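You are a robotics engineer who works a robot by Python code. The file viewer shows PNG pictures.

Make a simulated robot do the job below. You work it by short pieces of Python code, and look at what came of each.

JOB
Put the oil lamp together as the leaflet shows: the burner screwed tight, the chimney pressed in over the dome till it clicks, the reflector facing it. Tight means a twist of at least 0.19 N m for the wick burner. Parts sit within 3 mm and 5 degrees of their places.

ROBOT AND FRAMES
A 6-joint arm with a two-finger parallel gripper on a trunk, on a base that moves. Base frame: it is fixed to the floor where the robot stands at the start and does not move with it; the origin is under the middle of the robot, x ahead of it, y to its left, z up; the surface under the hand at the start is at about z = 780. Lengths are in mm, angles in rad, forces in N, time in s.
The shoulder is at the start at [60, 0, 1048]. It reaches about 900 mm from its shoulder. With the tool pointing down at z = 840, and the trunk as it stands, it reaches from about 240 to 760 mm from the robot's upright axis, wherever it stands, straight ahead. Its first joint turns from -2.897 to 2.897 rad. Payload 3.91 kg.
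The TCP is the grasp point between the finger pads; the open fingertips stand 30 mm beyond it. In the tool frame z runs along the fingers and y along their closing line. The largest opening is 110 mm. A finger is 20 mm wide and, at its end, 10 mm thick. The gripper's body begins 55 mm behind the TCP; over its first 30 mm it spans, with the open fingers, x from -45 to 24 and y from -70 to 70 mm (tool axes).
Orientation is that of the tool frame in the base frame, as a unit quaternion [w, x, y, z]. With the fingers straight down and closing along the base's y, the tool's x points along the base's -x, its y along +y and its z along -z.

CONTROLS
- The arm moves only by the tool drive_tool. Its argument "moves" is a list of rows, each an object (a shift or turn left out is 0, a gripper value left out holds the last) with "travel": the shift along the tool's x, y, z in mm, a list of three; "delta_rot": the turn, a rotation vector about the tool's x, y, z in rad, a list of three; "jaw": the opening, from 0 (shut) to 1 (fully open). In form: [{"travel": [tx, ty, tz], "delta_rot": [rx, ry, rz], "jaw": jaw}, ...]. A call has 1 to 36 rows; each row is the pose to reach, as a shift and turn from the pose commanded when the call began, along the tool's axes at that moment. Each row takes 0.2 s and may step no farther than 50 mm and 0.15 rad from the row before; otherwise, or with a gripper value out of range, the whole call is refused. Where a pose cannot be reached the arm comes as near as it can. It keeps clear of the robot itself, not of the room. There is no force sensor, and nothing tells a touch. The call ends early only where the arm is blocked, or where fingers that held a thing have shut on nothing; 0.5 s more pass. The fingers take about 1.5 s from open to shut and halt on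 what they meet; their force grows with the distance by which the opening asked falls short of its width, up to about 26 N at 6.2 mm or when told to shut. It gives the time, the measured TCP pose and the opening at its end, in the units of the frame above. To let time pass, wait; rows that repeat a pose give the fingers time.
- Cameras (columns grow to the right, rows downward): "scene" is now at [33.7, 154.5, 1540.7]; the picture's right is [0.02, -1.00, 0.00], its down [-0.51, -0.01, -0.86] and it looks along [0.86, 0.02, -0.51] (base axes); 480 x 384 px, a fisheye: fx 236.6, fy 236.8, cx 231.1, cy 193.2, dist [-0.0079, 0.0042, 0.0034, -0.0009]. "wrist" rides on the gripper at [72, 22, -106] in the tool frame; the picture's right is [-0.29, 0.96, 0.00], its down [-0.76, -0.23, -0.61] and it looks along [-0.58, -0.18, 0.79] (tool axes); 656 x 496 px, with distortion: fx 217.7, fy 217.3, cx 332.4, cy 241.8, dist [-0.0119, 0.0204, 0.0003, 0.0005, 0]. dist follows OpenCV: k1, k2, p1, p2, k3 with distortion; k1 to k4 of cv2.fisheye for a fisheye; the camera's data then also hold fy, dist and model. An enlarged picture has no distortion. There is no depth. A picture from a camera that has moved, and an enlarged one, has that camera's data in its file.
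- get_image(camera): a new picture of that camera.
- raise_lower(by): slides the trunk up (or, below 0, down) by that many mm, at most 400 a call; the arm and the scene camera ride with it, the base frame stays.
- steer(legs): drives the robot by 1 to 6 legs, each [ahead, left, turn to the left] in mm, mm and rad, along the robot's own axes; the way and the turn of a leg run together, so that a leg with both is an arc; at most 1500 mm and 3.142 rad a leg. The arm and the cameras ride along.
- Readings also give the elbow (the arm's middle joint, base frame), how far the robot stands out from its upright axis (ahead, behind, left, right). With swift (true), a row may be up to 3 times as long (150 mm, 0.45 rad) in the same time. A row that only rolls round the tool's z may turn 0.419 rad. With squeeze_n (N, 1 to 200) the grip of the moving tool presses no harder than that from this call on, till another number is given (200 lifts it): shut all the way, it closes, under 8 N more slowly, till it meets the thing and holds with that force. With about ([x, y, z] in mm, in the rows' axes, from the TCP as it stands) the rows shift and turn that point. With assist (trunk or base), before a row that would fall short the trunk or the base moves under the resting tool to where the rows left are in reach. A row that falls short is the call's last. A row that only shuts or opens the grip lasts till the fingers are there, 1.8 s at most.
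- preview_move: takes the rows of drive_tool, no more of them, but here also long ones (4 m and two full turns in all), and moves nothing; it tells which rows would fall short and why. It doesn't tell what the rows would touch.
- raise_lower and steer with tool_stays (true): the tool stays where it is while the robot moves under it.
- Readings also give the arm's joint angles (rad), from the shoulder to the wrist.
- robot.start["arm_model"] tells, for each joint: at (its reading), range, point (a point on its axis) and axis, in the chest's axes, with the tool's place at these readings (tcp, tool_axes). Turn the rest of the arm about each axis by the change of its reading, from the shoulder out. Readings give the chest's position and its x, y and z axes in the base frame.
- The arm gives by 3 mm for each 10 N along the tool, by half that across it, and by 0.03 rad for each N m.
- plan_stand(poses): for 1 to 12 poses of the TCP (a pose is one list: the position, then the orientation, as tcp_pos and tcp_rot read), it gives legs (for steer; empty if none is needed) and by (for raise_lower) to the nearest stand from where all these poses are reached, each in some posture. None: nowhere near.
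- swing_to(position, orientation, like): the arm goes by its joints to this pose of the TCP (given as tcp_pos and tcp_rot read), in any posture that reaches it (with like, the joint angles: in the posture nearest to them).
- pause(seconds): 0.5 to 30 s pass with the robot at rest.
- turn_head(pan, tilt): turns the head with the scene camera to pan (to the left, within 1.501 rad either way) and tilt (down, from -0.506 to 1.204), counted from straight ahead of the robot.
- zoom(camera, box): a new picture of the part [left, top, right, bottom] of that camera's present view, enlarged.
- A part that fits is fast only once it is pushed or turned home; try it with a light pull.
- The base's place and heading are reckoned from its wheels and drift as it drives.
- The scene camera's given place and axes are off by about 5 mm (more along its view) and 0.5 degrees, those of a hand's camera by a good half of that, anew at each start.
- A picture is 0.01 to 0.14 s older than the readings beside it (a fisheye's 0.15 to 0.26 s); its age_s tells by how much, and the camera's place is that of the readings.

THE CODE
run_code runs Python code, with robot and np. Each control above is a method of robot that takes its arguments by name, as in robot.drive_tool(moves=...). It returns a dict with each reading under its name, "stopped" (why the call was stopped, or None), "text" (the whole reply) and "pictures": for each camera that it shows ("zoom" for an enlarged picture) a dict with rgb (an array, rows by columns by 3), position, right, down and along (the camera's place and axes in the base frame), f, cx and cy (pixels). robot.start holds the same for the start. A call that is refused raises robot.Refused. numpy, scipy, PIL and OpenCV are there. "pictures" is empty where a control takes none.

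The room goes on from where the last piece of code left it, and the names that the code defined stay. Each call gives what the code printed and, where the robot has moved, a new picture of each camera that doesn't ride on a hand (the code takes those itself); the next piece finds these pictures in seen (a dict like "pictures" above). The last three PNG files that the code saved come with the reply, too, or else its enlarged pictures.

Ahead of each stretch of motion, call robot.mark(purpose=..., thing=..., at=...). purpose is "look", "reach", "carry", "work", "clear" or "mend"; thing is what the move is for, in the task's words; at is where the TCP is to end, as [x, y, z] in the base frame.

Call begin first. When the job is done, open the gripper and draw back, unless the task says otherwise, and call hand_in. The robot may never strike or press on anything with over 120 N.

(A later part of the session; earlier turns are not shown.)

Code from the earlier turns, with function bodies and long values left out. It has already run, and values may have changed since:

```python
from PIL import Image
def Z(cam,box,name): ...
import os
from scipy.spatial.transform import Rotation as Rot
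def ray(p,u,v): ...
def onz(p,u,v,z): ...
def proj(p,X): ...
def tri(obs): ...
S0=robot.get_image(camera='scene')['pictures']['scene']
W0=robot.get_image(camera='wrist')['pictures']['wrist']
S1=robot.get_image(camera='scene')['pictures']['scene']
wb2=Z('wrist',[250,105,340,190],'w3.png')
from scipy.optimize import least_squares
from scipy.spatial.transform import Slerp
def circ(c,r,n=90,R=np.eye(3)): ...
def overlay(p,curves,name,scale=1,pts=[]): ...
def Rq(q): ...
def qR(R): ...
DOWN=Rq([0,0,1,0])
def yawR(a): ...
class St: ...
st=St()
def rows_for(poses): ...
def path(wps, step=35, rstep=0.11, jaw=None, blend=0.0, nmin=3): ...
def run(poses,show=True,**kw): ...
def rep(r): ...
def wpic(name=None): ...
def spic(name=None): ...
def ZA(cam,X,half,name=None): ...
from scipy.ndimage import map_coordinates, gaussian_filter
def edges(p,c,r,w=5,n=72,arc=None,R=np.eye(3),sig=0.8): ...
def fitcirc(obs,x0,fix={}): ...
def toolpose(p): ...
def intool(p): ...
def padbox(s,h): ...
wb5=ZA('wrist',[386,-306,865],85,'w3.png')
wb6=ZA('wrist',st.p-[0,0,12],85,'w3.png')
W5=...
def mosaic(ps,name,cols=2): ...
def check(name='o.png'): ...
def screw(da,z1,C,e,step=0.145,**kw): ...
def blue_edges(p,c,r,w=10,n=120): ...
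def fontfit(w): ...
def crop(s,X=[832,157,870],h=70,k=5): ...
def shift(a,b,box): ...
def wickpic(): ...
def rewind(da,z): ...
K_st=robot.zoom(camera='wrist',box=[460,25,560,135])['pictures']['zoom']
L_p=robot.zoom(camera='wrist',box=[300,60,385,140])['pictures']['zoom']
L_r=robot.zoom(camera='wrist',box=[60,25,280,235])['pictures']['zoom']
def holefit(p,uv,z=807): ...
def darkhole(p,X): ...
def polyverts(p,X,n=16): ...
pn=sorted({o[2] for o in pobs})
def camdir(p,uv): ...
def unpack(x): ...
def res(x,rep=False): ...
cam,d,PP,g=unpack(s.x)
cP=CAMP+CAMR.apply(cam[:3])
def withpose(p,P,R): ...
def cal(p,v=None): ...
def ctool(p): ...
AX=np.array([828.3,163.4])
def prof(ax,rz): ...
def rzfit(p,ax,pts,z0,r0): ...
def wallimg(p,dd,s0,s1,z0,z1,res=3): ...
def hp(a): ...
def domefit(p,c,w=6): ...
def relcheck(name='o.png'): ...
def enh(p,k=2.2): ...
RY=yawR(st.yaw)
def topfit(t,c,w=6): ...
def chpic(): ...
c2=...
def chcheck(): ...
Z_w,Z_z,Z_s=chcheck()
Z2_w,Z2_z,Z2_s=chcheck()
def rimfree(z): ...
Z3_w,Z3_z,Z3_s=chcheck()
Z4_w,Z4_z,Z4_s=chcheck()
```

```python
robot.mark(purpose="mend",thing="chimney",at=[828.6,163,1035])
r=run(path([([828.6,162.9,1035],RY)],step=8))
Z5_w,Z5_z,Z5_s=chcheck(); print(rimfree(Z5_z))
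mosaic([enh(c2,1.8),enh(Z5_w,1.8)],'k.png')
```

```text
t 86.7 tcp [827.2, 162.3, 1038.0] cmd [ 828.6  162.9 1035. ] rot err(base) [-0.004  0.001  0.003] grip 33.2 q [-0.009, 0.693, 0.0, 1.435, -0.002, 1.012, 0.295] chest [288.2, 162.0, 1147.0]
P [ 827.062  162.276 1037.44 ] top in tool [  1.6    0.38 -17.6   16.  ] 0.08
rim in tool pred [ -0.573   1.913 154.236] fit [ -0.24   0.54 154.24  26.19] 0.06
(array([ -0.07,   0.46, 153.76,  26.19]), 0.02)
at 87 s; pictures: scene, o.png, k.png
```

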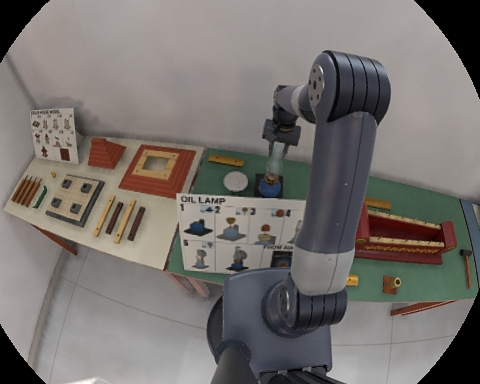

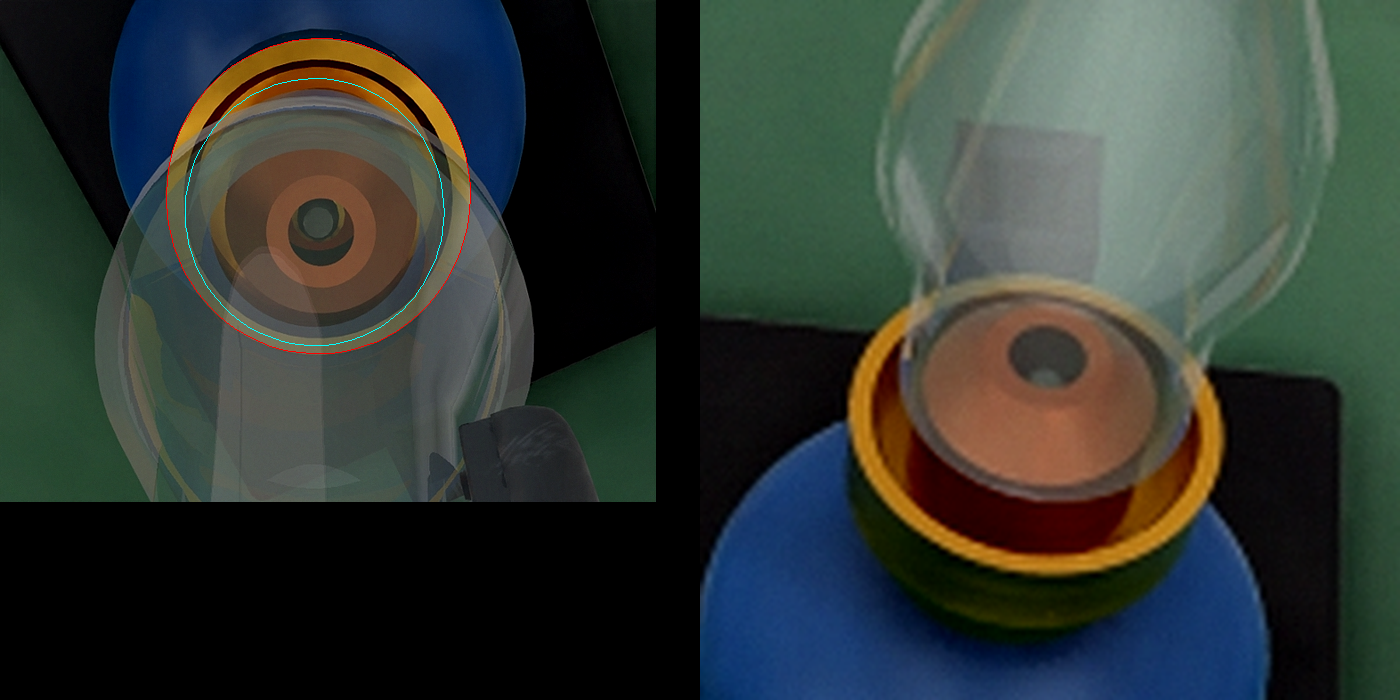

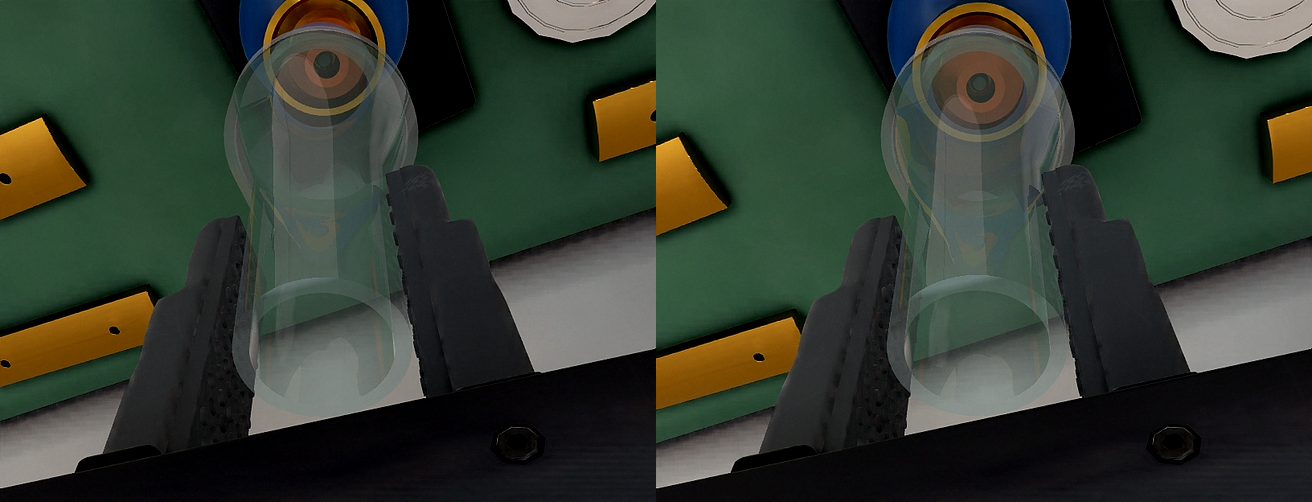

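```python
robot.mark(purpose="work",thing="chimney",at=[828,163.2,1015])
r=run(path([([827.9,163.2,1027],RY),([827.9,163.2,1007.5],RY)],step=4))
Z6_w,Z6_z,Z6_s=chcheck(); xi,e=rimfree(Z6_z); print(xi,e)
if xi[2]<132.3:
    r=run(path([([827.9,163.2,1015.3],RY)],step=3))
    Z7_w,Z7_z,Z7_s=chcheck(); print(rimfree(Z7_z))
```

```text
t 88.6 tcp [827.8, 162.6, 1015.6] cmd [ 827.9  163.2 1007.5] rot err(base) [-0.003 -0.006  0.003] grip 33.2 q [-0.01, 0.731, 0.0, 1.45, -0.003, 0.955, 0.3] chest [287.9, 162.2, 1146.1]
P [ 827.901  163.179 1015.512] top in tool [  1.3    0.33 -17.52  16.  ] 0.11
rim in tool pred [  0.64    0.476 132.311] fit [  0.35  -0.18 132.31  26.19] 0.09
[  0.57  -0.11 131.56  26.19] 0.02
t 89.5 tcp [827.9, 162.5, 1015.7] cmd [ 827.9  163.2 1015.3] rot err(base) [-0.003 -0.004  0.003] grip 33.2 q [-0.01, 0.73, 0.0, 1.452, -0.003, 0.956, 0.298] chest [287.6, 160.7, 1146.5]
P [ 828.01   163.065 1015.573] top in tool [  1.1    0.23 -17.14  16.  ] 0.08
rim in tool pred [  0.586   0.542 132.372] fit [  0.4   -0.18 132.37  26.19] 0.09
(array([  0.64,  -0.1 , 131.52,  26.19]), 0.01)
at 90 s; pictures: scene, o.png
```

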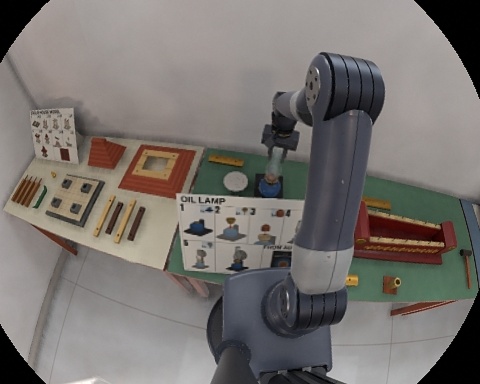

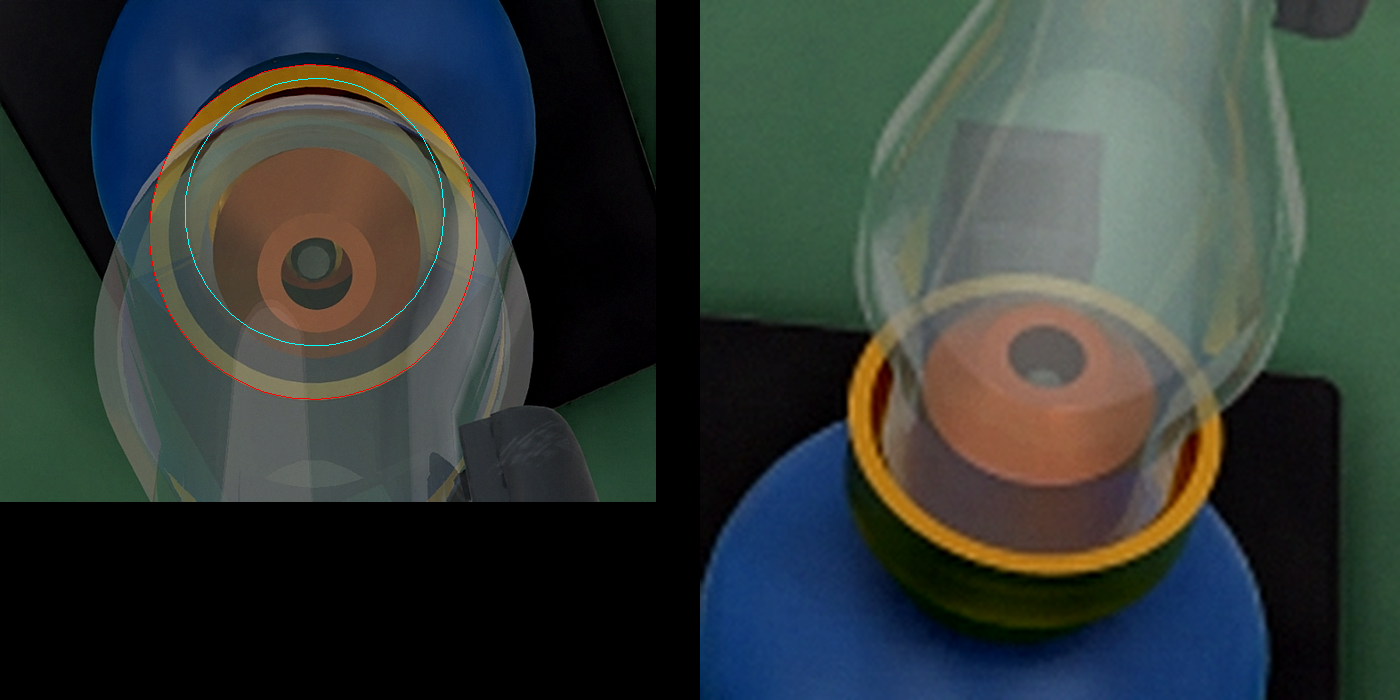

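```python
Ks=cal(K_st,'K'); Lp=cal(L_p,'L'); Lr=cal(L_r,'L')
RC=PP[4:].mean(0); print('disc centre',RC)
for z in (791.6,792.3):
    Q_=np.array([onz(Ks,u-656,v,z) for u,v in [(1007,75),(1087,66),(897,430),(969,420)]]); print(Q_,np.linalg.norm(Q_[0]-Q_[1]),np.linalg.norm((Q_[:2].mean(0)-RC)[:2]),np.degrees(np.arctan2(*(Q_[:2].mean(0)-RC)[1::-1])))
print('tip',[np.linalg.norm((onz(Ks,u-656,v,791)-RC)[:2]) for u,v in [(1012,59),(1082,51)]],'bottom',onz(Ks,958-656,84,779.6))
print('mouth',[onz(Lp,u,v-502,860.3)[:2] for u,v in [(221,623),(426,640),(401,872),(212,859)]])
for z in (858,857): print('throat',z,[onz(Lp,u,v-502,z)[:2] for u,v in [(245,656),(396,667),(378,842),(236,832)]])
for z in (835,830,825,820): print('floor',z,onz(Lp,363,806-502,z))
am=robot.start['arm_model']; J=[0,1,3,4,5,6]
def fk(q):
    pts=np.array(am['point']+[am['tcp']],float); ax=np.array(am['axis'],float); R=Rot.from_matrix(np.array(am['tool_axes']).T*1.0) if False else DOWN
    for j in J:
        Rj=Rot.from_rotvec(ax[j]/np.linalg.norm(ax[j])*(q[j]-am['at'][j])); pts[j+1:]=pts[j]+Rj.apply(pts[j+1:]-pts[j]); ax[j+1:]=Rj.apply(ax[j+1:]) if j<6 else ax[j+1:]; R=Rj*R
    return pts+np.array(st.last['chest position']),R
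def ik(P,R,q0):
    def f(x):
        q=np.zeros(7); q[J]=x; p_,R_=fk(q); return np.r_[p_[-1]-P,300*(R_*R.inv()).as_rotvec()]
    s=least_squares(f,np.array(q0)[J]); q=np.zeros(7); q[J]=s.x; return q,np.linalg.norm(s.fun)
print(fk(st.last['joint angles'])[0][[3,5,7]],st.last['elbow'])
def faceR(u,n,al):
    z=-(np.cos(al)*n+np.sin(al)*u); x=-(np.cos(al)*u-np.sin(al)*n); return Rot.from_matrix(np.c_[x,np.cross(z,x),z])
def hv(a): return np.array([np.cos(np.radians(a)),np.sin(np.radians(a)),0])
UP=np.array([0,0,1.]); AL=np.radians(25)
Rg=faceR(hv(-11.6),UP,AL); Pg=np.r_[RC[:2],793.8]-Rg.apply([0,0,22.5]); qg,e=ik(Pg,Rg,st.last['joint angles']); print('grasp',Pg,qg,e,fk(qg)[0][[3,5]])
for a in (180,165,150):
    Rh=faceR(UP,hv(a),AL); Ph=np.array([387,-307,889.])-Rh.apply([0,0,22.5]); qh,e=ik(Ph,Rh,[1.9,1.1,0,1.6,1.5,1.2,0]); print(a,Ph,qh,e,fk(qh)[0][[3,5]])
```

```text
disc centre [875.714 297.359 795.305]
[[778.776 311.864 791.6  ]
 [781.167 323.466 791.6  ]
 [826.404 301.787 791.6  ]
 [828.423 314.186 791.6  ]] 11.845781318551227 97.87170148398157 168.02560971463984
[[778.71  311.437 792.3  ]
 [781.094 323.    792.3  ]
 [826.18  301.393 792.3  ]
 [828.192 313.751 792.3  ]] 11.806210020520082 97.84805643063936 168.2900291064673
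tip [np.float64(99.8508442806694), np.float64(99.87778555013395)] bottom [778.807 311.7   779.6  ]
mouth [array([899.198, 162.299]), array([896.927, 145.575]), array([880.268, 147.763]), array([882.443, 164.582])]
throat 858 [array([896.825, 160.543]), array([895.202, 147.883]), array([882.458, 149.635]), array([884.111, 162.338])]
throat 857 [array([896.8  , 160.557]), array([895.165, 147.808]), array([882.332, 149.572]), array([883.996, 162.365])]
floor 835 [882.892 149.685 835.   ]
floor 830 [882.362 149.418 830.   ]
floor 825 [881.832 149.151 825.   ]
floor 820 [881.301 148.884 820.   ]
[[ 567.491  162.976 1438.012]
 [ 825.448  165.559 1220.797]
 [ 826.349  165.047 1015.8  ]] [563.4, 160.9, 1439.4]
grasp [885.028 295.447 814.192] [-0.186  1.509  0.     0.605  0.162  1.437  0.333] 5.610029682990706e-13 [[ 702.37   227.686 1199.277]
 [ 969.766  278.053 1000.046]]
180 [ 366.608 -307.     898.509] [ 1.913  1.269  0.     1.296  1.054  1.381 -2.592] 5.894658952705525e-13 [[ 233.638 -158.368 1283.323]
 [ 180.851 -306.961  985.223]]
165 [ 367.303 -301.722  898.509] [ 1.938  1.211  0.     1.497  1.286  1.22  -2.681] 2.0442905090929176e-12 [[ 228.618 -147.462 1302.717]
 [ 187.884 -253.617  985.225]]
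150 [ 369.34  -296.804  898.509] [ 1.935  1.171  0.     1.683  1.592  1.108 -2.824] 3.973474565792169e-13 [[ 232.019 -141.77  1315.852]
 [ 208.477 -203.916  985.227]]
at 90 s; pictures: none, as the robot has not moved
```

```python
robot.mark(purpose="clear",thing="chimney",at=[828,163,1095])
r=run([([827.9,163.2,1014],RY,0.55),([827.9,163.2,1014],RY,0.55)],show=False); print(r['grip_width'])
robot.mark(purpose="reach",thing="reflector",at=[float(v) for v in Pg])
ps_=path([([828,163.2,1102],RY),([872,298,1092],Slerp([0,1],Rot.concatenate([RY,Rg]))(0.45)),(Pg+[0,0,38],Rg)],step=35,blend=1.0,jaw=1.0)
print(len(ps_),robot.preview_move(moves=rows_for(ps_))['text'])
r=run(ps_,squeeze_n=200)
AA=wpic('w1.png'); AA_w=cal(robot.zoom(camera='wrist',box=[220,70,450,270])['pictures']['zoom']); print(AA_w['P'])
RV=np.array([PP[pn.index('r%d'%(i%16))] for i in range(17)])
overlay(AA_w,[RV],'o.png',1.5)
```

```text
60.4
15 every row is in reach
t 93.7 tcp [884.3, 296.3, 854.8] cmd [885.  295.4 852.2] rot err(base) [ 0.004  0.003 -0.002] grip 110.0 q [-0.19, 1.41, 0.0, 0.675, 0.166, 1.464, 0.335] chest [287.7, 161.2, 1146.7]
[884.635 296.763 855.449]
at 94 s; pictures: scene, w1.png, o.png
```

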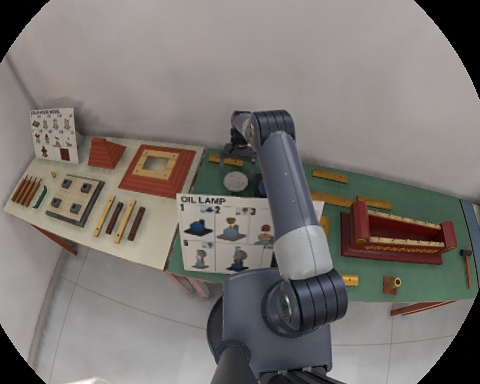

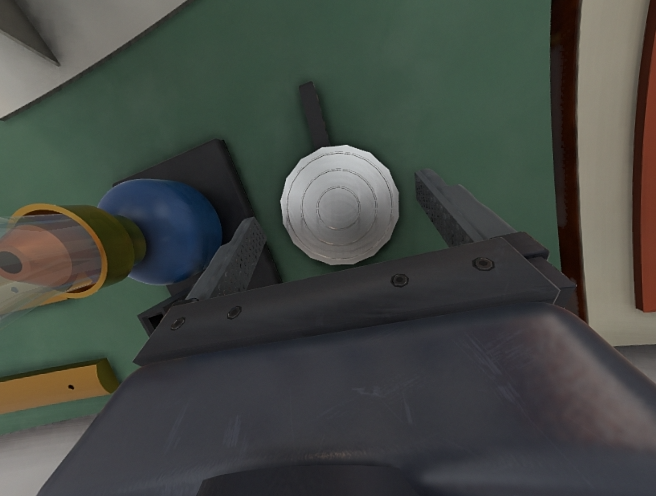

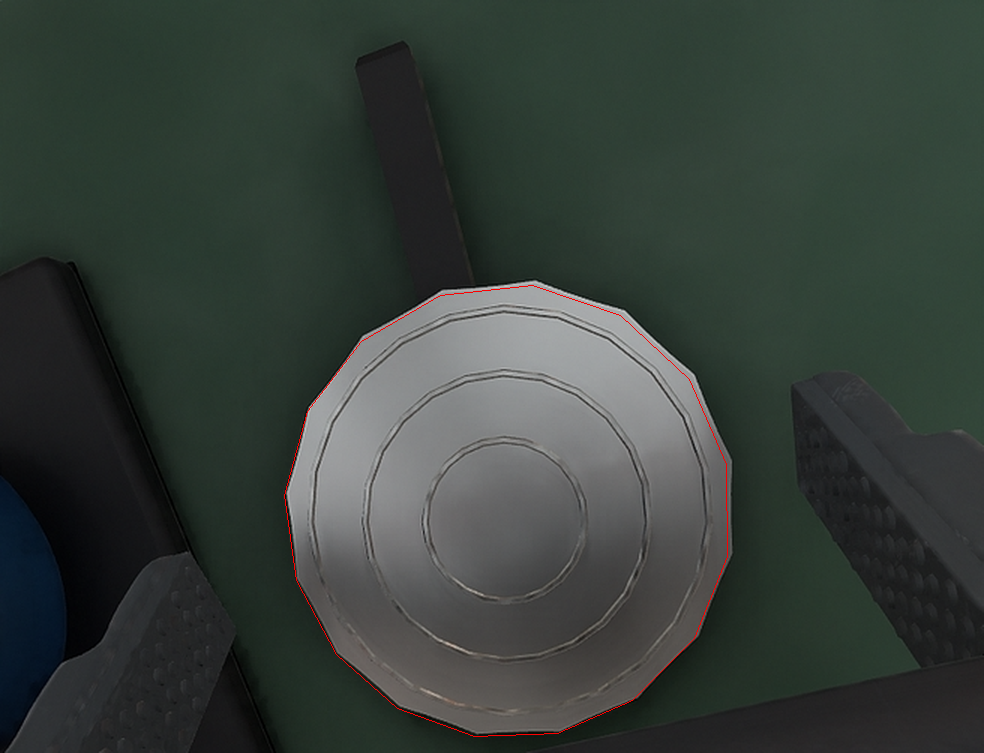

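```python
ang=np.radians(np.arange(17)*22.5); DV=np.c_[50.45*np.cos(ang),50.45*np.sin(ang),0*ang]
STEM=np.array([[-48,6,-3],[-98,6,-3],[-100,5,-4],[-100,-5,-4],[-98,-6,-3],[-48,-6,-3],[-98,-6,-3],[-98,-6,-15],[-48,-6,-15],[-98,-6,-15],[-98,6,-15],[-48,6,-15],[-98,6,-15],[-98,6,-3],[-98,-6,-3]],float)
def reflfit(p,T,R,ws=(8,3),skip=(),extra=[],model=DV):
    img=gaussian_filter(p['rgb'].astype(float).mean(2),0.8); T=np.array(T,float)
    for w in ws:
        s=np.arange(-w,w+.01,.25); M=[];Q_=[];N=[]; qc=proj(p,T)[0]; qv=proj(p,T+R.apply(model))
        for i in range(16):
            if i in skip: continue
            t=qv[i+1]-qv[i]; nn=np.array([t[1],-t[0]])/np.linalg.norm(t); nn*=np.sign(nn@(qv[i]-qc))
            for f in (.2,.4,.6,.8):
                m=model[i]*(1-f)+model[i+1]*f; q=proj(p,T+R.apply(m))[0]; pts=q+s[:,None]*nn
                if pts.min()<1 or pts[:,0].max()>img.shape[1]-2 or pts[:,1].max()>img.shape[0]-2: continue
                g_=-gaussian_filter(np.gradient(map_coordinates(img,[pts[:,1],pts[:,0]],order=1)),1.5)
                if g_.max()>1.2: M.append(m);Q_.append(pts[g_.argmax()]);N.append(nn)
        for m,q in extra:
            for nn in ([2,0],[0,2]): M.append(m);Q_.append(q);N.append(nn)
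        M,Q_,N=map(lambda a:np.array(a,float),(M,Q_,N))
        so=least_squares(lambda x:((proj(p,T+x[:3]+(Rot.from_rotvec(x[3:]/100)*R).apply(M))-Q_)*N).sum(1),np.zeros(6),loss='cauchy',f_scale=0.7 if w<4 else 2)
        T=T+so.x[:3]; R=Rot.from_rotvec(so.x[3:]/100)*R
    return T,R,(len(M),float(np.median(np.abs(so.fun))))
T_,R_,e=reflfit(AA_w,RC,Rot.from_euler('z',-11.6,degrees=True)); print(T_,np.degrees(R_.as_rotvec()),e)
tg=T_-[0,0,1.5]-Rg.apply([0,0,22.5]); off=st.p-AA_w['P']; print(tg,off)
r=run(path([(tg+off,Rg)],step=10))
AB_w=cal(robot.zoom(camera='wrist',box=[220,70,450,280])['pictures']['zoom']); print(AB_w['P'])
T2,R2,e=reflfit(AB_w,T_,R_,skip=(14,15,0,1,2,3)); print(T2,np.degrees(R2.as_rotvec()),e,'in tool',AB_w['R'].inv().apply(T2-[0,0,1.5]-AB_w['P']))
overlay(AB_w,[T2+R2.apply(DV),T2+R2.apply(STEM)],'o.png',1.5)
```

```text
[875.139 298.253 795.672] [ -0.024  -0.132 -11.51 ] (64, 0.2242106312825264)
[884.454 296.341 814.564] [ 0.393 -1.316 -3.257]
t 95.1 tcp [883.8, 294.1, 814.6] cmd [884.8 295.  811.3] rot err(base) [ 0.004  0.003 -0.002] grip 110.0 q [-0.187, 1.503, 0.0, 0.62, 0.164, 1.431, 0.328] chest [287.7, 161.2, 1146.7]
[884.397 294.544 813.855]
[874.975 297.66  795.667] [ -0.383  -0.138 -11.362] (40, 0.21275323631395748) in tool [ 0.557  1.09  22.014]
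at 95 s; pictures: scene, o.png
```

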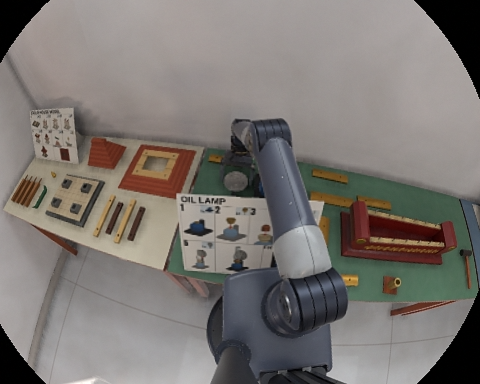

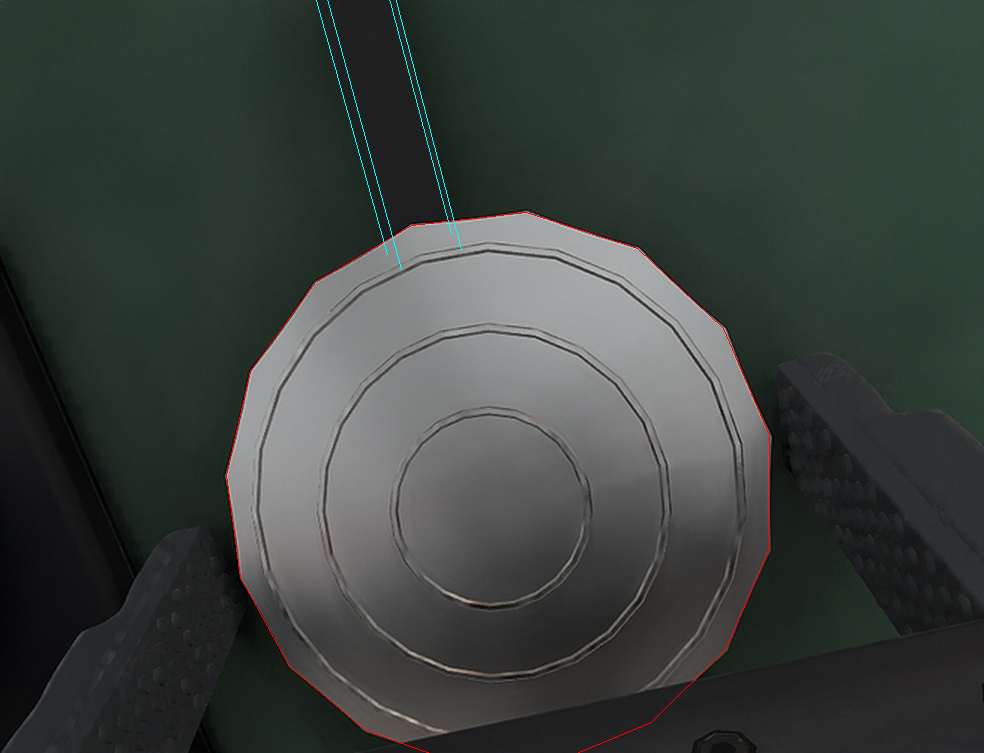

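```python
r=run([(st.p+[0.2,0.8,0],Rg,0.96),(st.p+[0.2,0.8,0],Rg,0.0)])
Tt=AB_w['R'].inv().apply(T2-AB_w['P'])*[1,0,1]; Rt=AB_w['R'].inv()*R2
def inhand(name='o.png',box=[220,50,450,280],skip=(14,15,0,1,2,3)):
    global Tt,Rt
    t=ctool(robot.zoom(camera='wrist',box=box)['pictures']['zoom'])
    Tt,Rt,e=reflfit(t,Tt,Rt,skip=skip); print('in tool',Tt,'u',Rt.apply([1,0,0]),'n',Rt.apply([0,0,1]),e)
    overlay(t,[Tt+Rt.apply(DV),Tt+Rt.apply(STEM)],name,1.5); return t
h0=inhand()
if 94<r['grip_width']<103:
    robot.mark(purpose="carry",thing="reflector",at=[366.6,-307,898.5])
    r=run(path([(st.p+[0,0,45],Rg)],step=15))
    h1=inhand()
```

```text
t 96.4 tcp [884.8, 295.6, 813.8] cmd [885.  295.8 811.3] rot err(base) [ 0.002 -0.001 -0.001] grip 98.9 q [-0.19, 1.503, 0.0, 0.62, 0.162, 1.428, 0.332] chest [287.7, 161.2, 1146.7]
in tool [ 1.797 -0.029 20.084] u [-0.907  0.002 -0.421] n [ 0.421 -0.002 -0.907] (38, 0.19261846021527146)
t 97.8 tcp [884.8, 295.7, 859.2] cmd [885.  295.8 856.3] rot err(base) [ 0.002 -0.001 -0.001] grip 98.9 q [-0.192, 1.403, 0.0, 0.681, 0.162, 1.464, 0.339] chest [287.7, 161.2, 1146.7]
in tool [ 1.845 -0.057 20.1  ] u [-0.905  0.    -0.424] n [ 0.424 -0.003 -0.905] (38, 0.1429680475031813)
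at 98 s; pictures: scene, o.png
```

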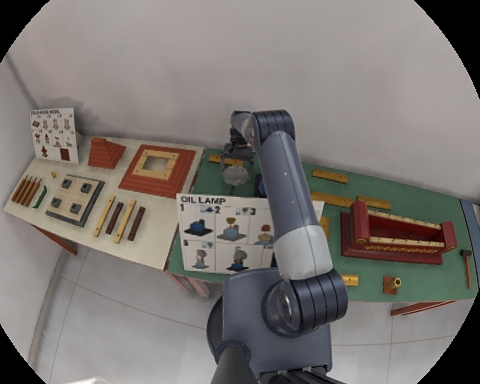

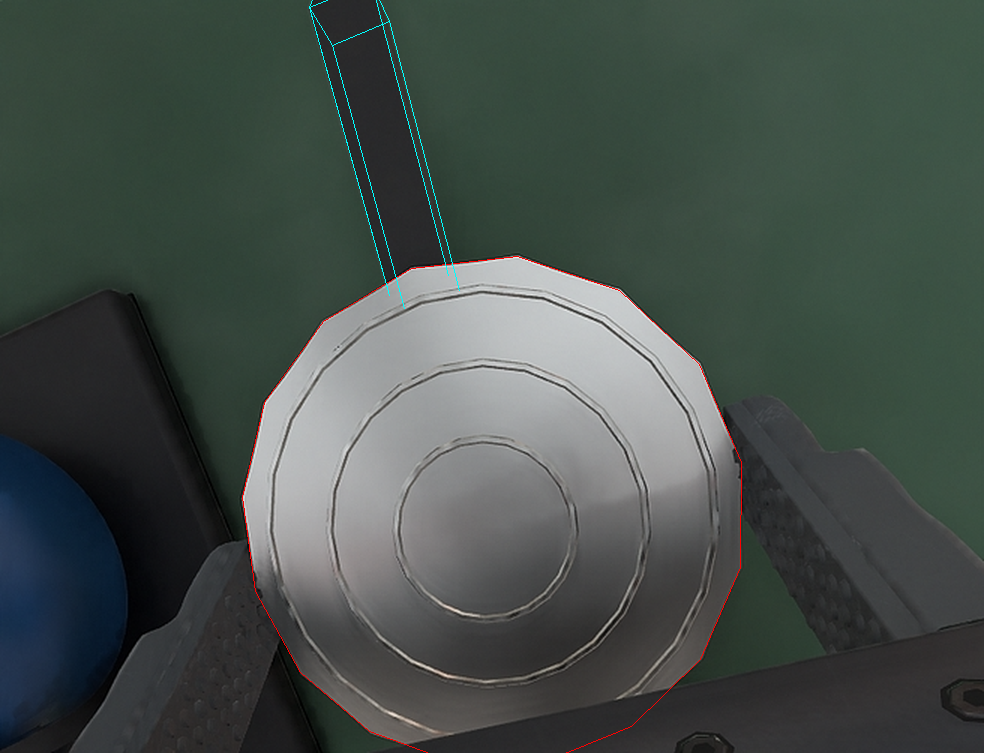

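```python
w6c=withpose(wb6,*toolpose(wb6)); W5c=withpose(W5,*toolpose(W5))
print(tri([(w6c,327.5,62.5),(W5c,538,58)]))
for z in (832,836,840): print(fitcirc([(w6c,[(284,62),(327,17),(371,62),(327,108)])],[387,-307,840,15],{2:z}))
w5c=withpose(wb5,*toolpose(wb5)); print('burner in holder',fitcirc([(w5c,edges(w5c,[388,-306.5,864],26.19,w=6))],[388,-306.5,864,26.19],{3:26.19}))
Hs=ZA('scene',[387,-307,820],14,'s1.png')
Rh=faceR(UP,hv(180),AL)
sl=Slerp([0,1],Rot.concatenate([Rg,Rh]))
tipT=Tt+Rt.apply([-100,0,-9]); print('tip in tool',tipT)
Phov=np.array([388,-307,837+15])-Rh.apply(tipT); print(Phov)
ps_=path([([862,298,1110],sl(0.15)),([740,90,1185],sl(0.38)),([450,-240,1110],sl(0.85)),(Phov+[0,0,40],Rh),(Phov,Rh)],step=36,rstep=0.10,blend=1.3)
print(len(ps_),robot.preview_move(moves=rows_for(ps_))['text'])
q=st.last['joint angles']
for P,R,_ in ps_:
    q,e=ik(P,R,q); f_=fk(q)[0]; print(q[J].round(2),'tip',(P+R.apply(tipT)).round(0),'cam',(P+R.apply(cP)).round(0),'elb',f_[3].round(0),'wr',f_[5].round(0))
print('saron horn',tri([(S0,317,276),(W0,422,225)]),tri([(S0,316,245),(S1,925/3,436/3)]))
```

```text
(array([ 389.1, -308.4,  836. ]), [0.9, 0.9])
(array([ 390.41, -308.19,  832.  ,   17.28]), 0.14)
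(array([ 389.28, -307.85,  836.  ,   17.01]), 0.13)
(array([ 388.15, -307.51,  840.  ,   16.75]), 0.13)
burner in holder (array([ 388.37, -306.49,  864.06,   26.19]), 0.06)
tip in tool [88.568 -0.075 70.698]
[ 361.357 -306.925  962.148]
34 every row is in reach
[-0.19  1.38  0.7   0.16  1.46  0.34] tip [776. 318. 840.] cam [868. 320. 992.] elb [ 693.  227. 1245.] wr [ 967.  279. 1055.]
[-0.19  1.29  0.78  0.15  1.44  0.34] tip [774. 318. 868.] cam [ 862.  321. 1023.] elb [ 683.  226. 1275.] wr [ 958.  280. 1089.]
[-0.2   1.2   0.84  0.14  1.43  0.35] tip [772. 318. 900.] cam [ 854.  322. 1057.] elb [ 670.  225. 1306.] wr [ 949.  281. 1126.]
[-0.2   1.12  0.9   0.13  1.44  0.35] tip [770. 317. 932.] cam [ 847.  322. 1092.] elb [ 655.  224. 1334.] wr [ 940.  282. 1164.]
[-0.21  1.03  0.93  0.13  1.45  0.36] tip [768. 317. 964.] cam [ 840.  323. 1126.] elb [ 638.  222. 1359.] wr [ 930.  283. 1201.]
[-0.21  0.96  0.96  0.12  1.46  0.37] tip [766. 317. 995.] cam [ 833.  323. 1160.] elb [ 622.  220. 1381.] wr [ 921.  285. 1238.]
[-0.22  0.89  0.98  0.11  1.49  0.37] tip [ 764.  316. 1026.] cam [ 825.  323. 1193.] elb [ 605.  218. 1400.] wr [ 910.  284. 1274.]
[-0.21  0.81  1.03  0.09  1.48  0.36] tip [ 758.  305. 1049.] cam [ 812.  313. 1218.] elb [ 585.  211. 1420.] wr [ 895.  276. 1303.]
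[-0.18  0.72  1.11  0.07  1.44  0.33] tip [ 748.  285. 1063.] cam [ 794.  294. 1234.] elb [ 562.  200. 1440.] wr [ 873.  257. 1323.]
[-0.14  0.63  1.23  0.06  1.37  0.29] tip [ 734.  256. 1070.] cam [ 772.  266. 1243.] elb [ 536.  187. 1459.] wr [ 846.  230. 1335.]
[-0.09  0.54  1.33  0.04  1.31  0.23] tip [ 720.  226. 1075.] cam [ 749.  237. 1250.] elb [ 508.  175. 1474.] wr [ 819.  202. 1346.]
[-0.03  0.46  1.42  0.03  1.26  0.17] tip [ 706.  196. 1081.] cam [ 727.  209. 1257.] elb [ 481.  165. 1487.] wr [ 792.  174. 1357.]
[0.04 0.38 1.5  0.03 1.21 0.1 ] tip [ 693.  166. 1088.] cam [ 704.  180. 1264.] elb [ 453.  157. 1496.] wr [ 764.  146. 1367.]
[0.11 0.3  1.57 0.04 1.17 0.01] tip [ 679.  136. 1093.] cam [ 682.  151. 1270.] elb [ 426.  152. 1503.] wr [ 737.  118. 1377.]
[ 0.19  0.23  1.64  0.05  1.12 -0.08] tip [ 665.  107. 1095.] cam [ 658.  122. 1272.] elb [ 401.  151. 1508.] wr [ 707.   91. 1381.]
[ 0.29  0.17  1.71  0.09  1.06 -0.2 ] tip [ 649.   79. 1091.] cam [ 632.   95. 1267.] elb [ 378.  152. 1511.] wr [ 675.   64. 1379.]
[ 0.39  0.12  1.8   0.14  0.98 -0.34] tip [ 631.   52. 1082.] cam [ 604.   69. 1257.] elb [ 358.  157. 1512.] wr [ 641.   39. 1371.]
[ 0.52  0.07  1.87  0.21  0.92 -0.51] tip [ 613.   25. 1072.] cam [ 576.   42. 1245.] elb [ 345.  163. 1512.] wr [ 607.   13. 1362.]
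[ 0.66  0.05  1.93  0.31  0.87 -0.72] tip [ 596.   -2. 1063.] cam [ 549.   16. 1233.] elb [ 337.  169. 1512.] wr [ 573.  -12. 1351.]
[ 0.8   0.04  1.97  0.43  0.85 -0.95] tip [ 579.  -29. 1054.] cam [ 522.  -10. 1221.] elb [ 337.  172. 1512.] wr [ 539.  -38. 1341.]
[ 0.96  0.06  2.    0.55  0.85 -1.19] tip [ 562.  -57. 1045.] cam [ 495.  -37. 1208.] elb [ 342.  169. 1512.] wr [ 505.  -63. 1329.]
[ 1.11  0.09  2.    0.67  0.88 -1.42] tip [ 545.  -84. 1037.] cam [ 468.  -63. 1196.] elb [ 349.  157. 1512.] wr [ 472.  -89. 1317.]
[ 1.25  0.15  1.99  0.76  0.93 -1.63] tip [ 528. -111. 1029.] cam [ 442.  -90. 1183.] elb [ 355.  138. 1511.] wr [ 439. -115. 1304.]
[ 1.38  0.22  1.96  0.83  0.99 -1.8 ] tip [ 512. -138. 1021.] cam [ 417. -117. 1170.] elb [ 357.  112. 1509.] wr [ 406. -141. 1291.]
[ 1.49  0.3   1.92  0.88  1.05 -1.94] tip [ 495. -165. 1014.] cam [ 392. -143. 1157.] elb [ 354.   82. 1503.] wr [ 374. -167. 1277.]
[ 1.58  0.39  1.85  0.92  1.12 -2.05] tip [ 479. -192. 1007.] cam [ 367. -170. 1144.] elb [ 346.   51. 1495.] wr [ 343. -193. 1263.]
[ 1.66  0.48  1.78  0.95  1.19 -2.14] tip [ 462. -217.  999.] cam [ 343. -196. 1129.] elb [ 334.   20. 1484.] wr [ 312. -218. 1247.]
[ 1.73  0.58  1.71  0.97  1.25 -2.22] tip [ 447. -240.  985.] cam [ 320. -218. 1108.] elb [ 320.  -11. 1468.] wr [ 283. -240. 1224.]
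[ 1.79  0.68  1.65  0.99  1.3  -2.3 ] tip [ 432. -258.  965.] cam [ 299. -236. 1080.] elb [ 303.  -41. 1448.] wr [ 255. -258. 1194.]
[ 1.84  0.8   1.58  1.01  1.35 -2.37] tip [ 418. -274.  941.] cam [ 278. -252. 1049.] elb [ 284.  -69. 1423.] wr [ 229. -274. 1161.]
[ 1.88  0.91  1.49  1.02  1.4  -2.42] tip [ 404. -289.  917.] cam [ 259. -268. 1017.] elb [ 266.  -94. 1395.] wr [ 204. -289. 1126.]
[ 1.91  1.01  1.42  1.03  1.43 -2.47] tip [ 394. -301.  891.] cam [ 245. -280.  985.] elb [ 250. -115. 1366.] wr [ 185. -301. 1092.]
[ 1.92  1.1   1.36  1.03  1.44 -2.5 ] tip [ 388. -307.  864.] cam [ 237. -286.  955.] elb [ 241. -130. 1340.] wr [ 176. -307. 1061.]
[ 1.92  1.12  1.35  1.03  1.43 -2.52] tip [ 388. -307.  852.] cam [ 237. -286.  943.] elb [ 239. -134. 1332.] wr [ 176. -307. 1049.]
saron horn (array([ 541.6, -137.2,  903.9]), [1.0, 1.0]) (array([ 730.3, -188.2,  878.6]), [0.3, 0.3])
at 98 s; pictures: scene, s1.png
```

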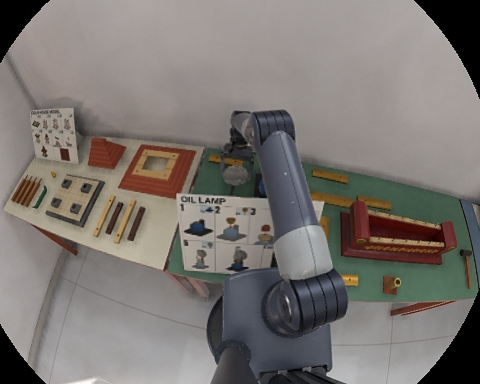

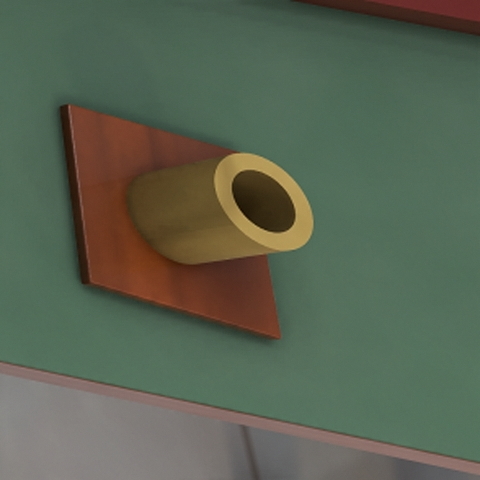

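```python
print('scene holder',onz(Hs,264,201,837))
Phov=np.array([389,-307,837+13])-Rh.apply(tipT)
ps_=path([([862,298,1115],sl(0.15)),([765,40,1190],sl(0.38)),([490,-270,1100],sl(0.85)),(Phov+[0,0,42],Rh),(Phov,Rh)],step=36,rstep=0.10,blend=1.3)
pv=robot.preview_move(moves=rows_for(ps_))['text']; print(len(ps_),pv)
if pv.startswith('every'):
    r=run(ps_)
    AC=cal(wpic('w1.png')); h2=inhand(); print(AC['P'])
    AC_z=cal(robot.zoom(camera='wrist',box=[250,0,370,110])['pictures']['zoom']); 
    Tb=AC['P']+AC['R'].apply(Tt); Rb=AC['R']*Rt; print('tip',Tb+Rb.apply([-100,0,-9]),'u',Rb.apply([1,0,0]))
    overlay(enh(AC_z,1.5),[circ([389,-307,837],17),Tb+Rb.apply(STEM)],'k.png',1.5)
```

```text
scene holder [ 392.241 -314.622  837.   ]
34 every row is in reach
t 105.5 tcp [362.8, -307.5, 961.5] cmd [ 362.4 -306.9  960.1] rot err(base) [-0.002 -0.002  0.006] grip 98.9 q [1.913, 1.122, 0.0, 1.358, 1.037, 1.428, -2.52] chest [286.2, 159.3, 1145.3]
in tool [ 1.753  0.091 20.439] u [-0.908  0.007 -0.42 ] n [ 0.42   0.007 -0.908] (26, 0.21406379331777142)
[ 362.888 -307.339  960.566]
tip [ 389.681 -307.919  850.395] u [0.    0.007 1.   ]
at 106 s; pictures: scene, w1.png, o.png, k.png
```

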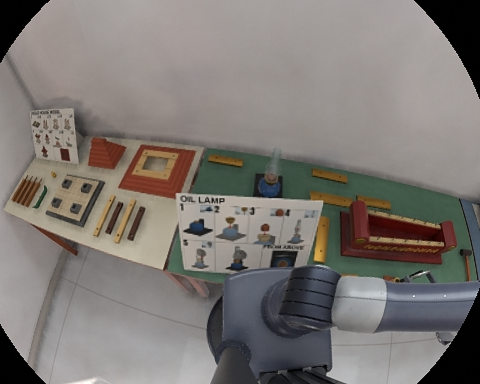

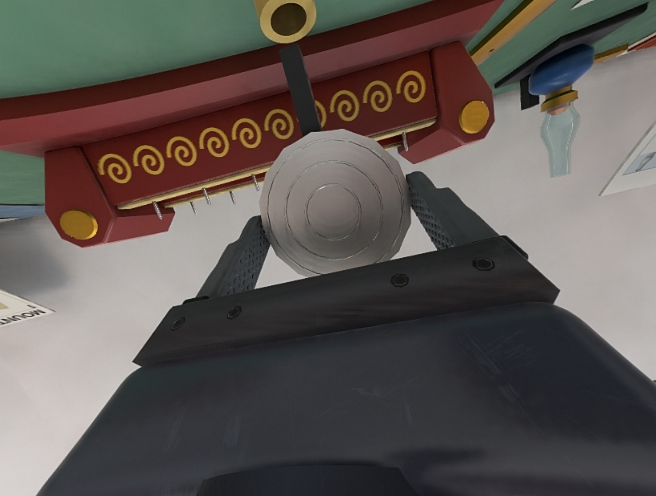

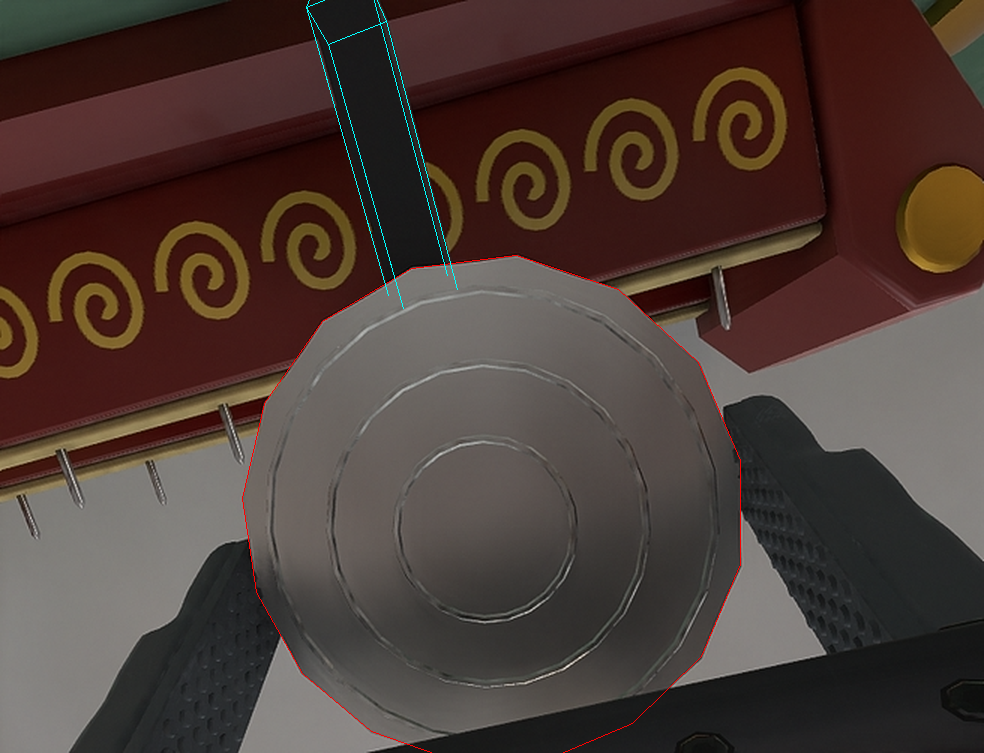

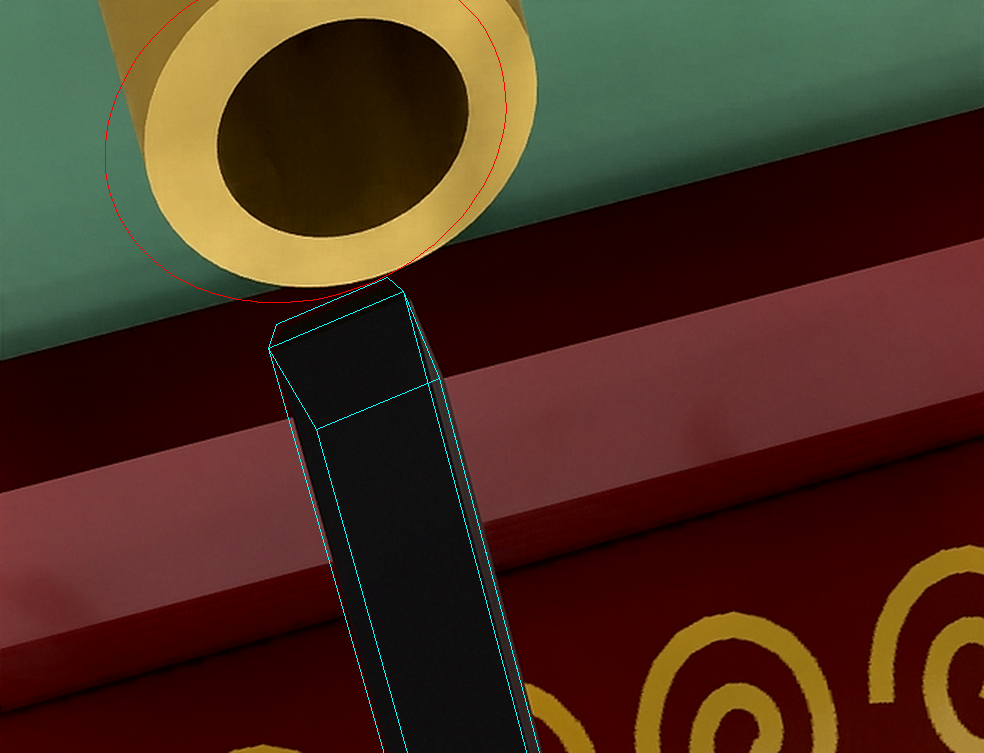

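```python
hp_=np.array([(217,145),(365,18),(469,110),(322,237),(260,55),(430,195)])/1.5
xi,_=fitcirc([(AC_z,hp_)],[389,-304,837,11],{2:837}); EH=edges(AC_z,xi[:3],xi[3],w=3)
xj,_=fitcirc([(w6c,[(299,63),(327,34),(356,63),(327,92)])],[389,-304,837,11],{2:837}); EH0=edges(w6c,xj[:3],xj[3],w=3)
for z in (833,835,837,839): print(z,fitcirc([(AC_z,EH)],xi,{2:z}),fitcirc([(w6c,EH0)],xj,{2:z}))
print('plate',[onz(w6c,u,v,788) for u,v in [(255,106),(400,107)]],tri([(w6c,255,106),(withpose(wb2,*toolpose(wb2)),463,339)]),tri([(w6c,400,107),(withpose(wb2,*toolpose(wb2)),463,339),(W5c,491,47)]))
lz=cal(robot.zoom(camera='wrist',box=[500,30,620,190])['pictures']['zoom'])
im=Image.fromarray(enh(lz,1.6)['rgb']).rotate(180).resize((984,753),Image.LANCZOS); im.save('k.png')
```

```text
833 (array([ 394.76, -304.59,  833.  ,   11.11]), 0.02) (array([ 389.75, -308.35,  833.  ,   10.99]), 0.04)
835 (array([ 391.87, -304.26,  835.  ,   10.9 ]), 0.01) (array([ 389.19, -308.17,  835.  ,   10.9 ]), 0.04)
837 (array([ 388.99, -303.94,  837.  ,   10.7 ]), 0.01) (array([ 388.63, -308.  ,  837.  ,   10.82]), 0.04)
839 (array([ 386.1 , -303.61,  839.  ,   10.49]), 0.01) (array([ 388.07, -307.83,  839.  ,   10.73]), 0.04)
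plate [array([ 411.286, -350.838,  788.   ]), array([ 431.99 , -284.394,  788.   ])] (array([ 200.1, -179.7, 1539.6]), [24.5, 24.5]) (array([ 433.9, -285.1,  781.1]), [1.0, 1.3, 0.4])
at 106 s; pictures: k.png
```

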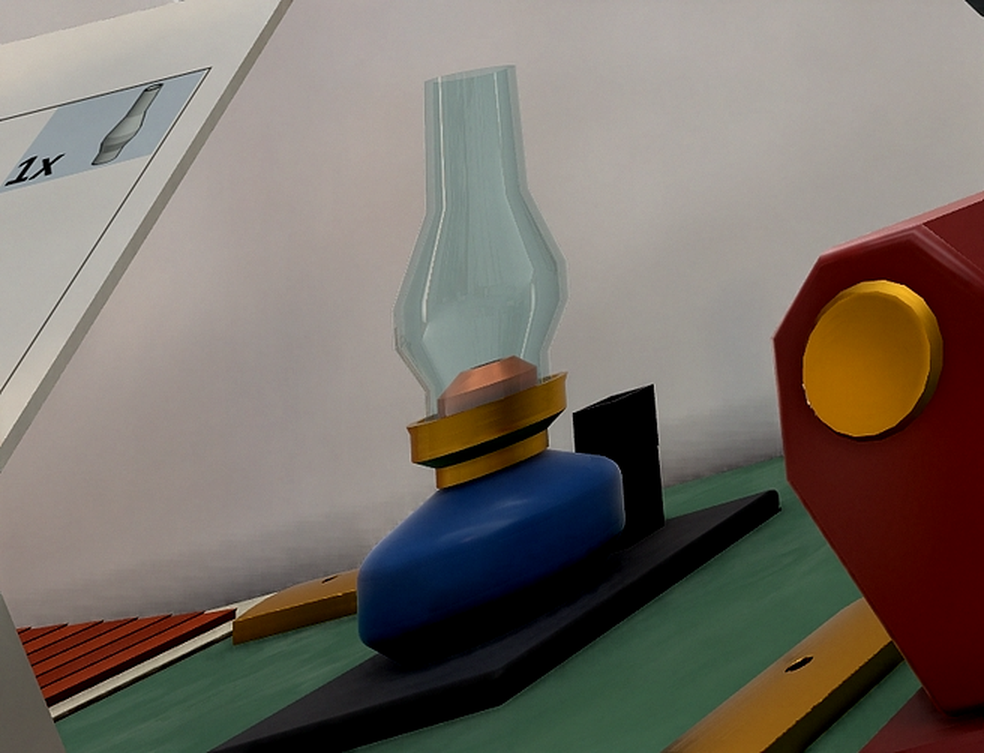

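```python
p0=st.p.copy()
robot.mark(purpose="carry",thing="reflector",at=[float(v) for v in p0+[1.6,3.4,-62]])
r=run(path([(p0+[1.6,3.4,-7],Rh),(p0+[1.6,3.4,-18],Rh)],step=5))
AD=cal(wpic()); AD_z=cal(robot.zoom(camera='wrist',box=[250,0,370,110])['pictures']['zoom']); h3=inhand()
Tb=AD['P']+AD['R'].apply(Tt); Rb=AD['R']*Rt; print('tip',Tb+Rb.apply([-100,0,-9]),'u',Rb.apply([1,0,0]))
overlay(enh(AD_z,1.5),[circ([391.9,-304.3,835],10.9),Tb+Rb.apply(STEM)],'k.png',1.5); os.remove('o.png')
```

```text
t 106.9 tcp [363.6, -303.7, 943.0] cmd [ 364.  -303.5  942.1] rot err(base) [-0.001 -0.002  0.002] grip 98.9 q [1.915, 1.159, 0.0, 1.36, 1.04, 1.41, -2.555] chest [286.1, 159.2, 1145.3]
in tool [ 1.768 -0.079 20.2  ] u [-0.908  0.003 -0.419] n [ 0.419 -0.006 -0.908] (31, 0.20691256945241188)
tip [ 390.16  -303.749  832.749] u [0.001 0.004 1.   ]
at 107 s; pictures: scene, k.png
```

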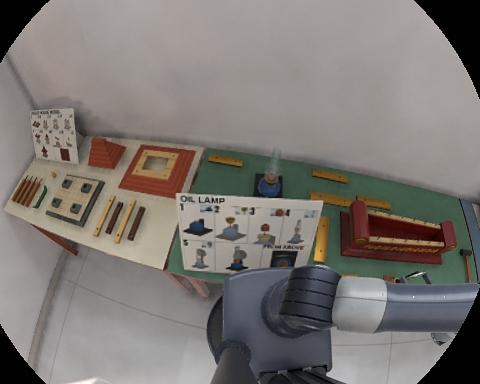

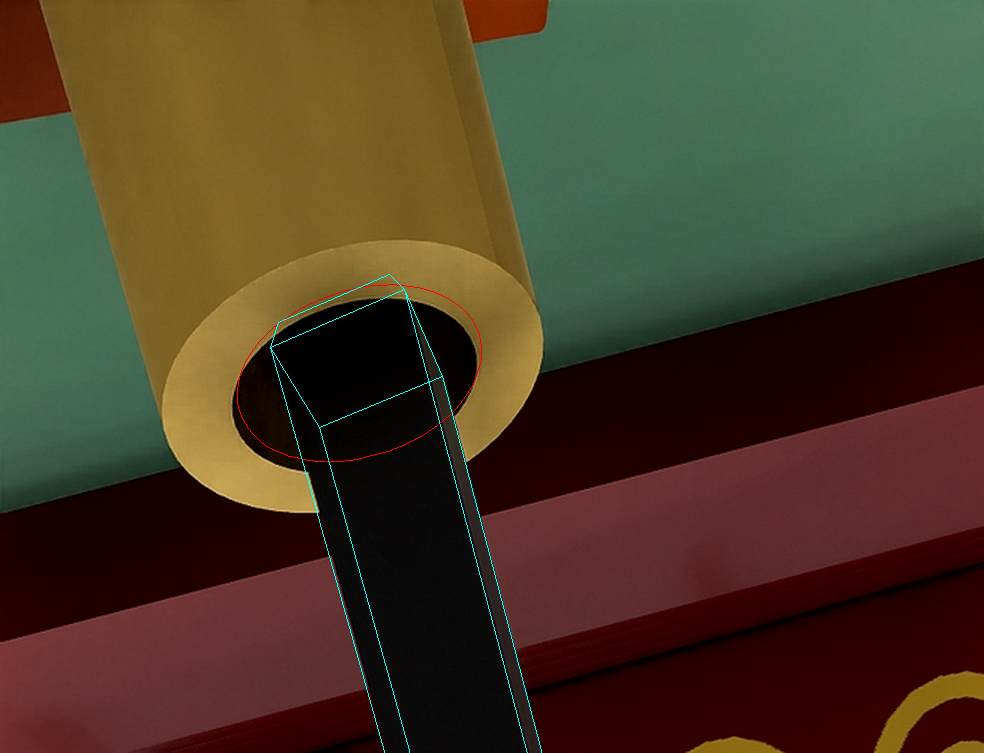

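```python
p0=st.p.copy()
r=run(path([(p0+[1.0,-0.5,-8],Rh),(p0+[1.0,-0.5,-45],Rh)],step=9))
AE=cal(wpic('w1.png')); h4=inhand()
Tb=AE['P']+AE['R'].apply(Tt); Rb=AE['R']*Rt; print(AE['P'],'tip',Tb+Rb.apply([-100,0,-9]),'u',Rb.apply([1,0,0]))
```

```text
t 108.7 tcp [365.1, -304.0, 897.3] cmd [ 365.  -304.   897.1] rot err(base) [-0.001 -0.002  0.002] grip 98.9 q [1.911, 1.267, 0.0, 1.309, 1.052, 1.379, -2.604] chest [286.1, 159.2, 1145.3]
in tool [ 1.79  -0.007 20.318] u [-0.907  0.002 -0.421] n [ 0.421  0.001 -0.907] (35, 0.1399091588759073)
[ 365.403 -303.842  897.026] tip [ 392.179 -304.105  786.879] u [-0.001  0.003  1.   ]
at 109 s; pictures: scene, w1.png, o.png
```

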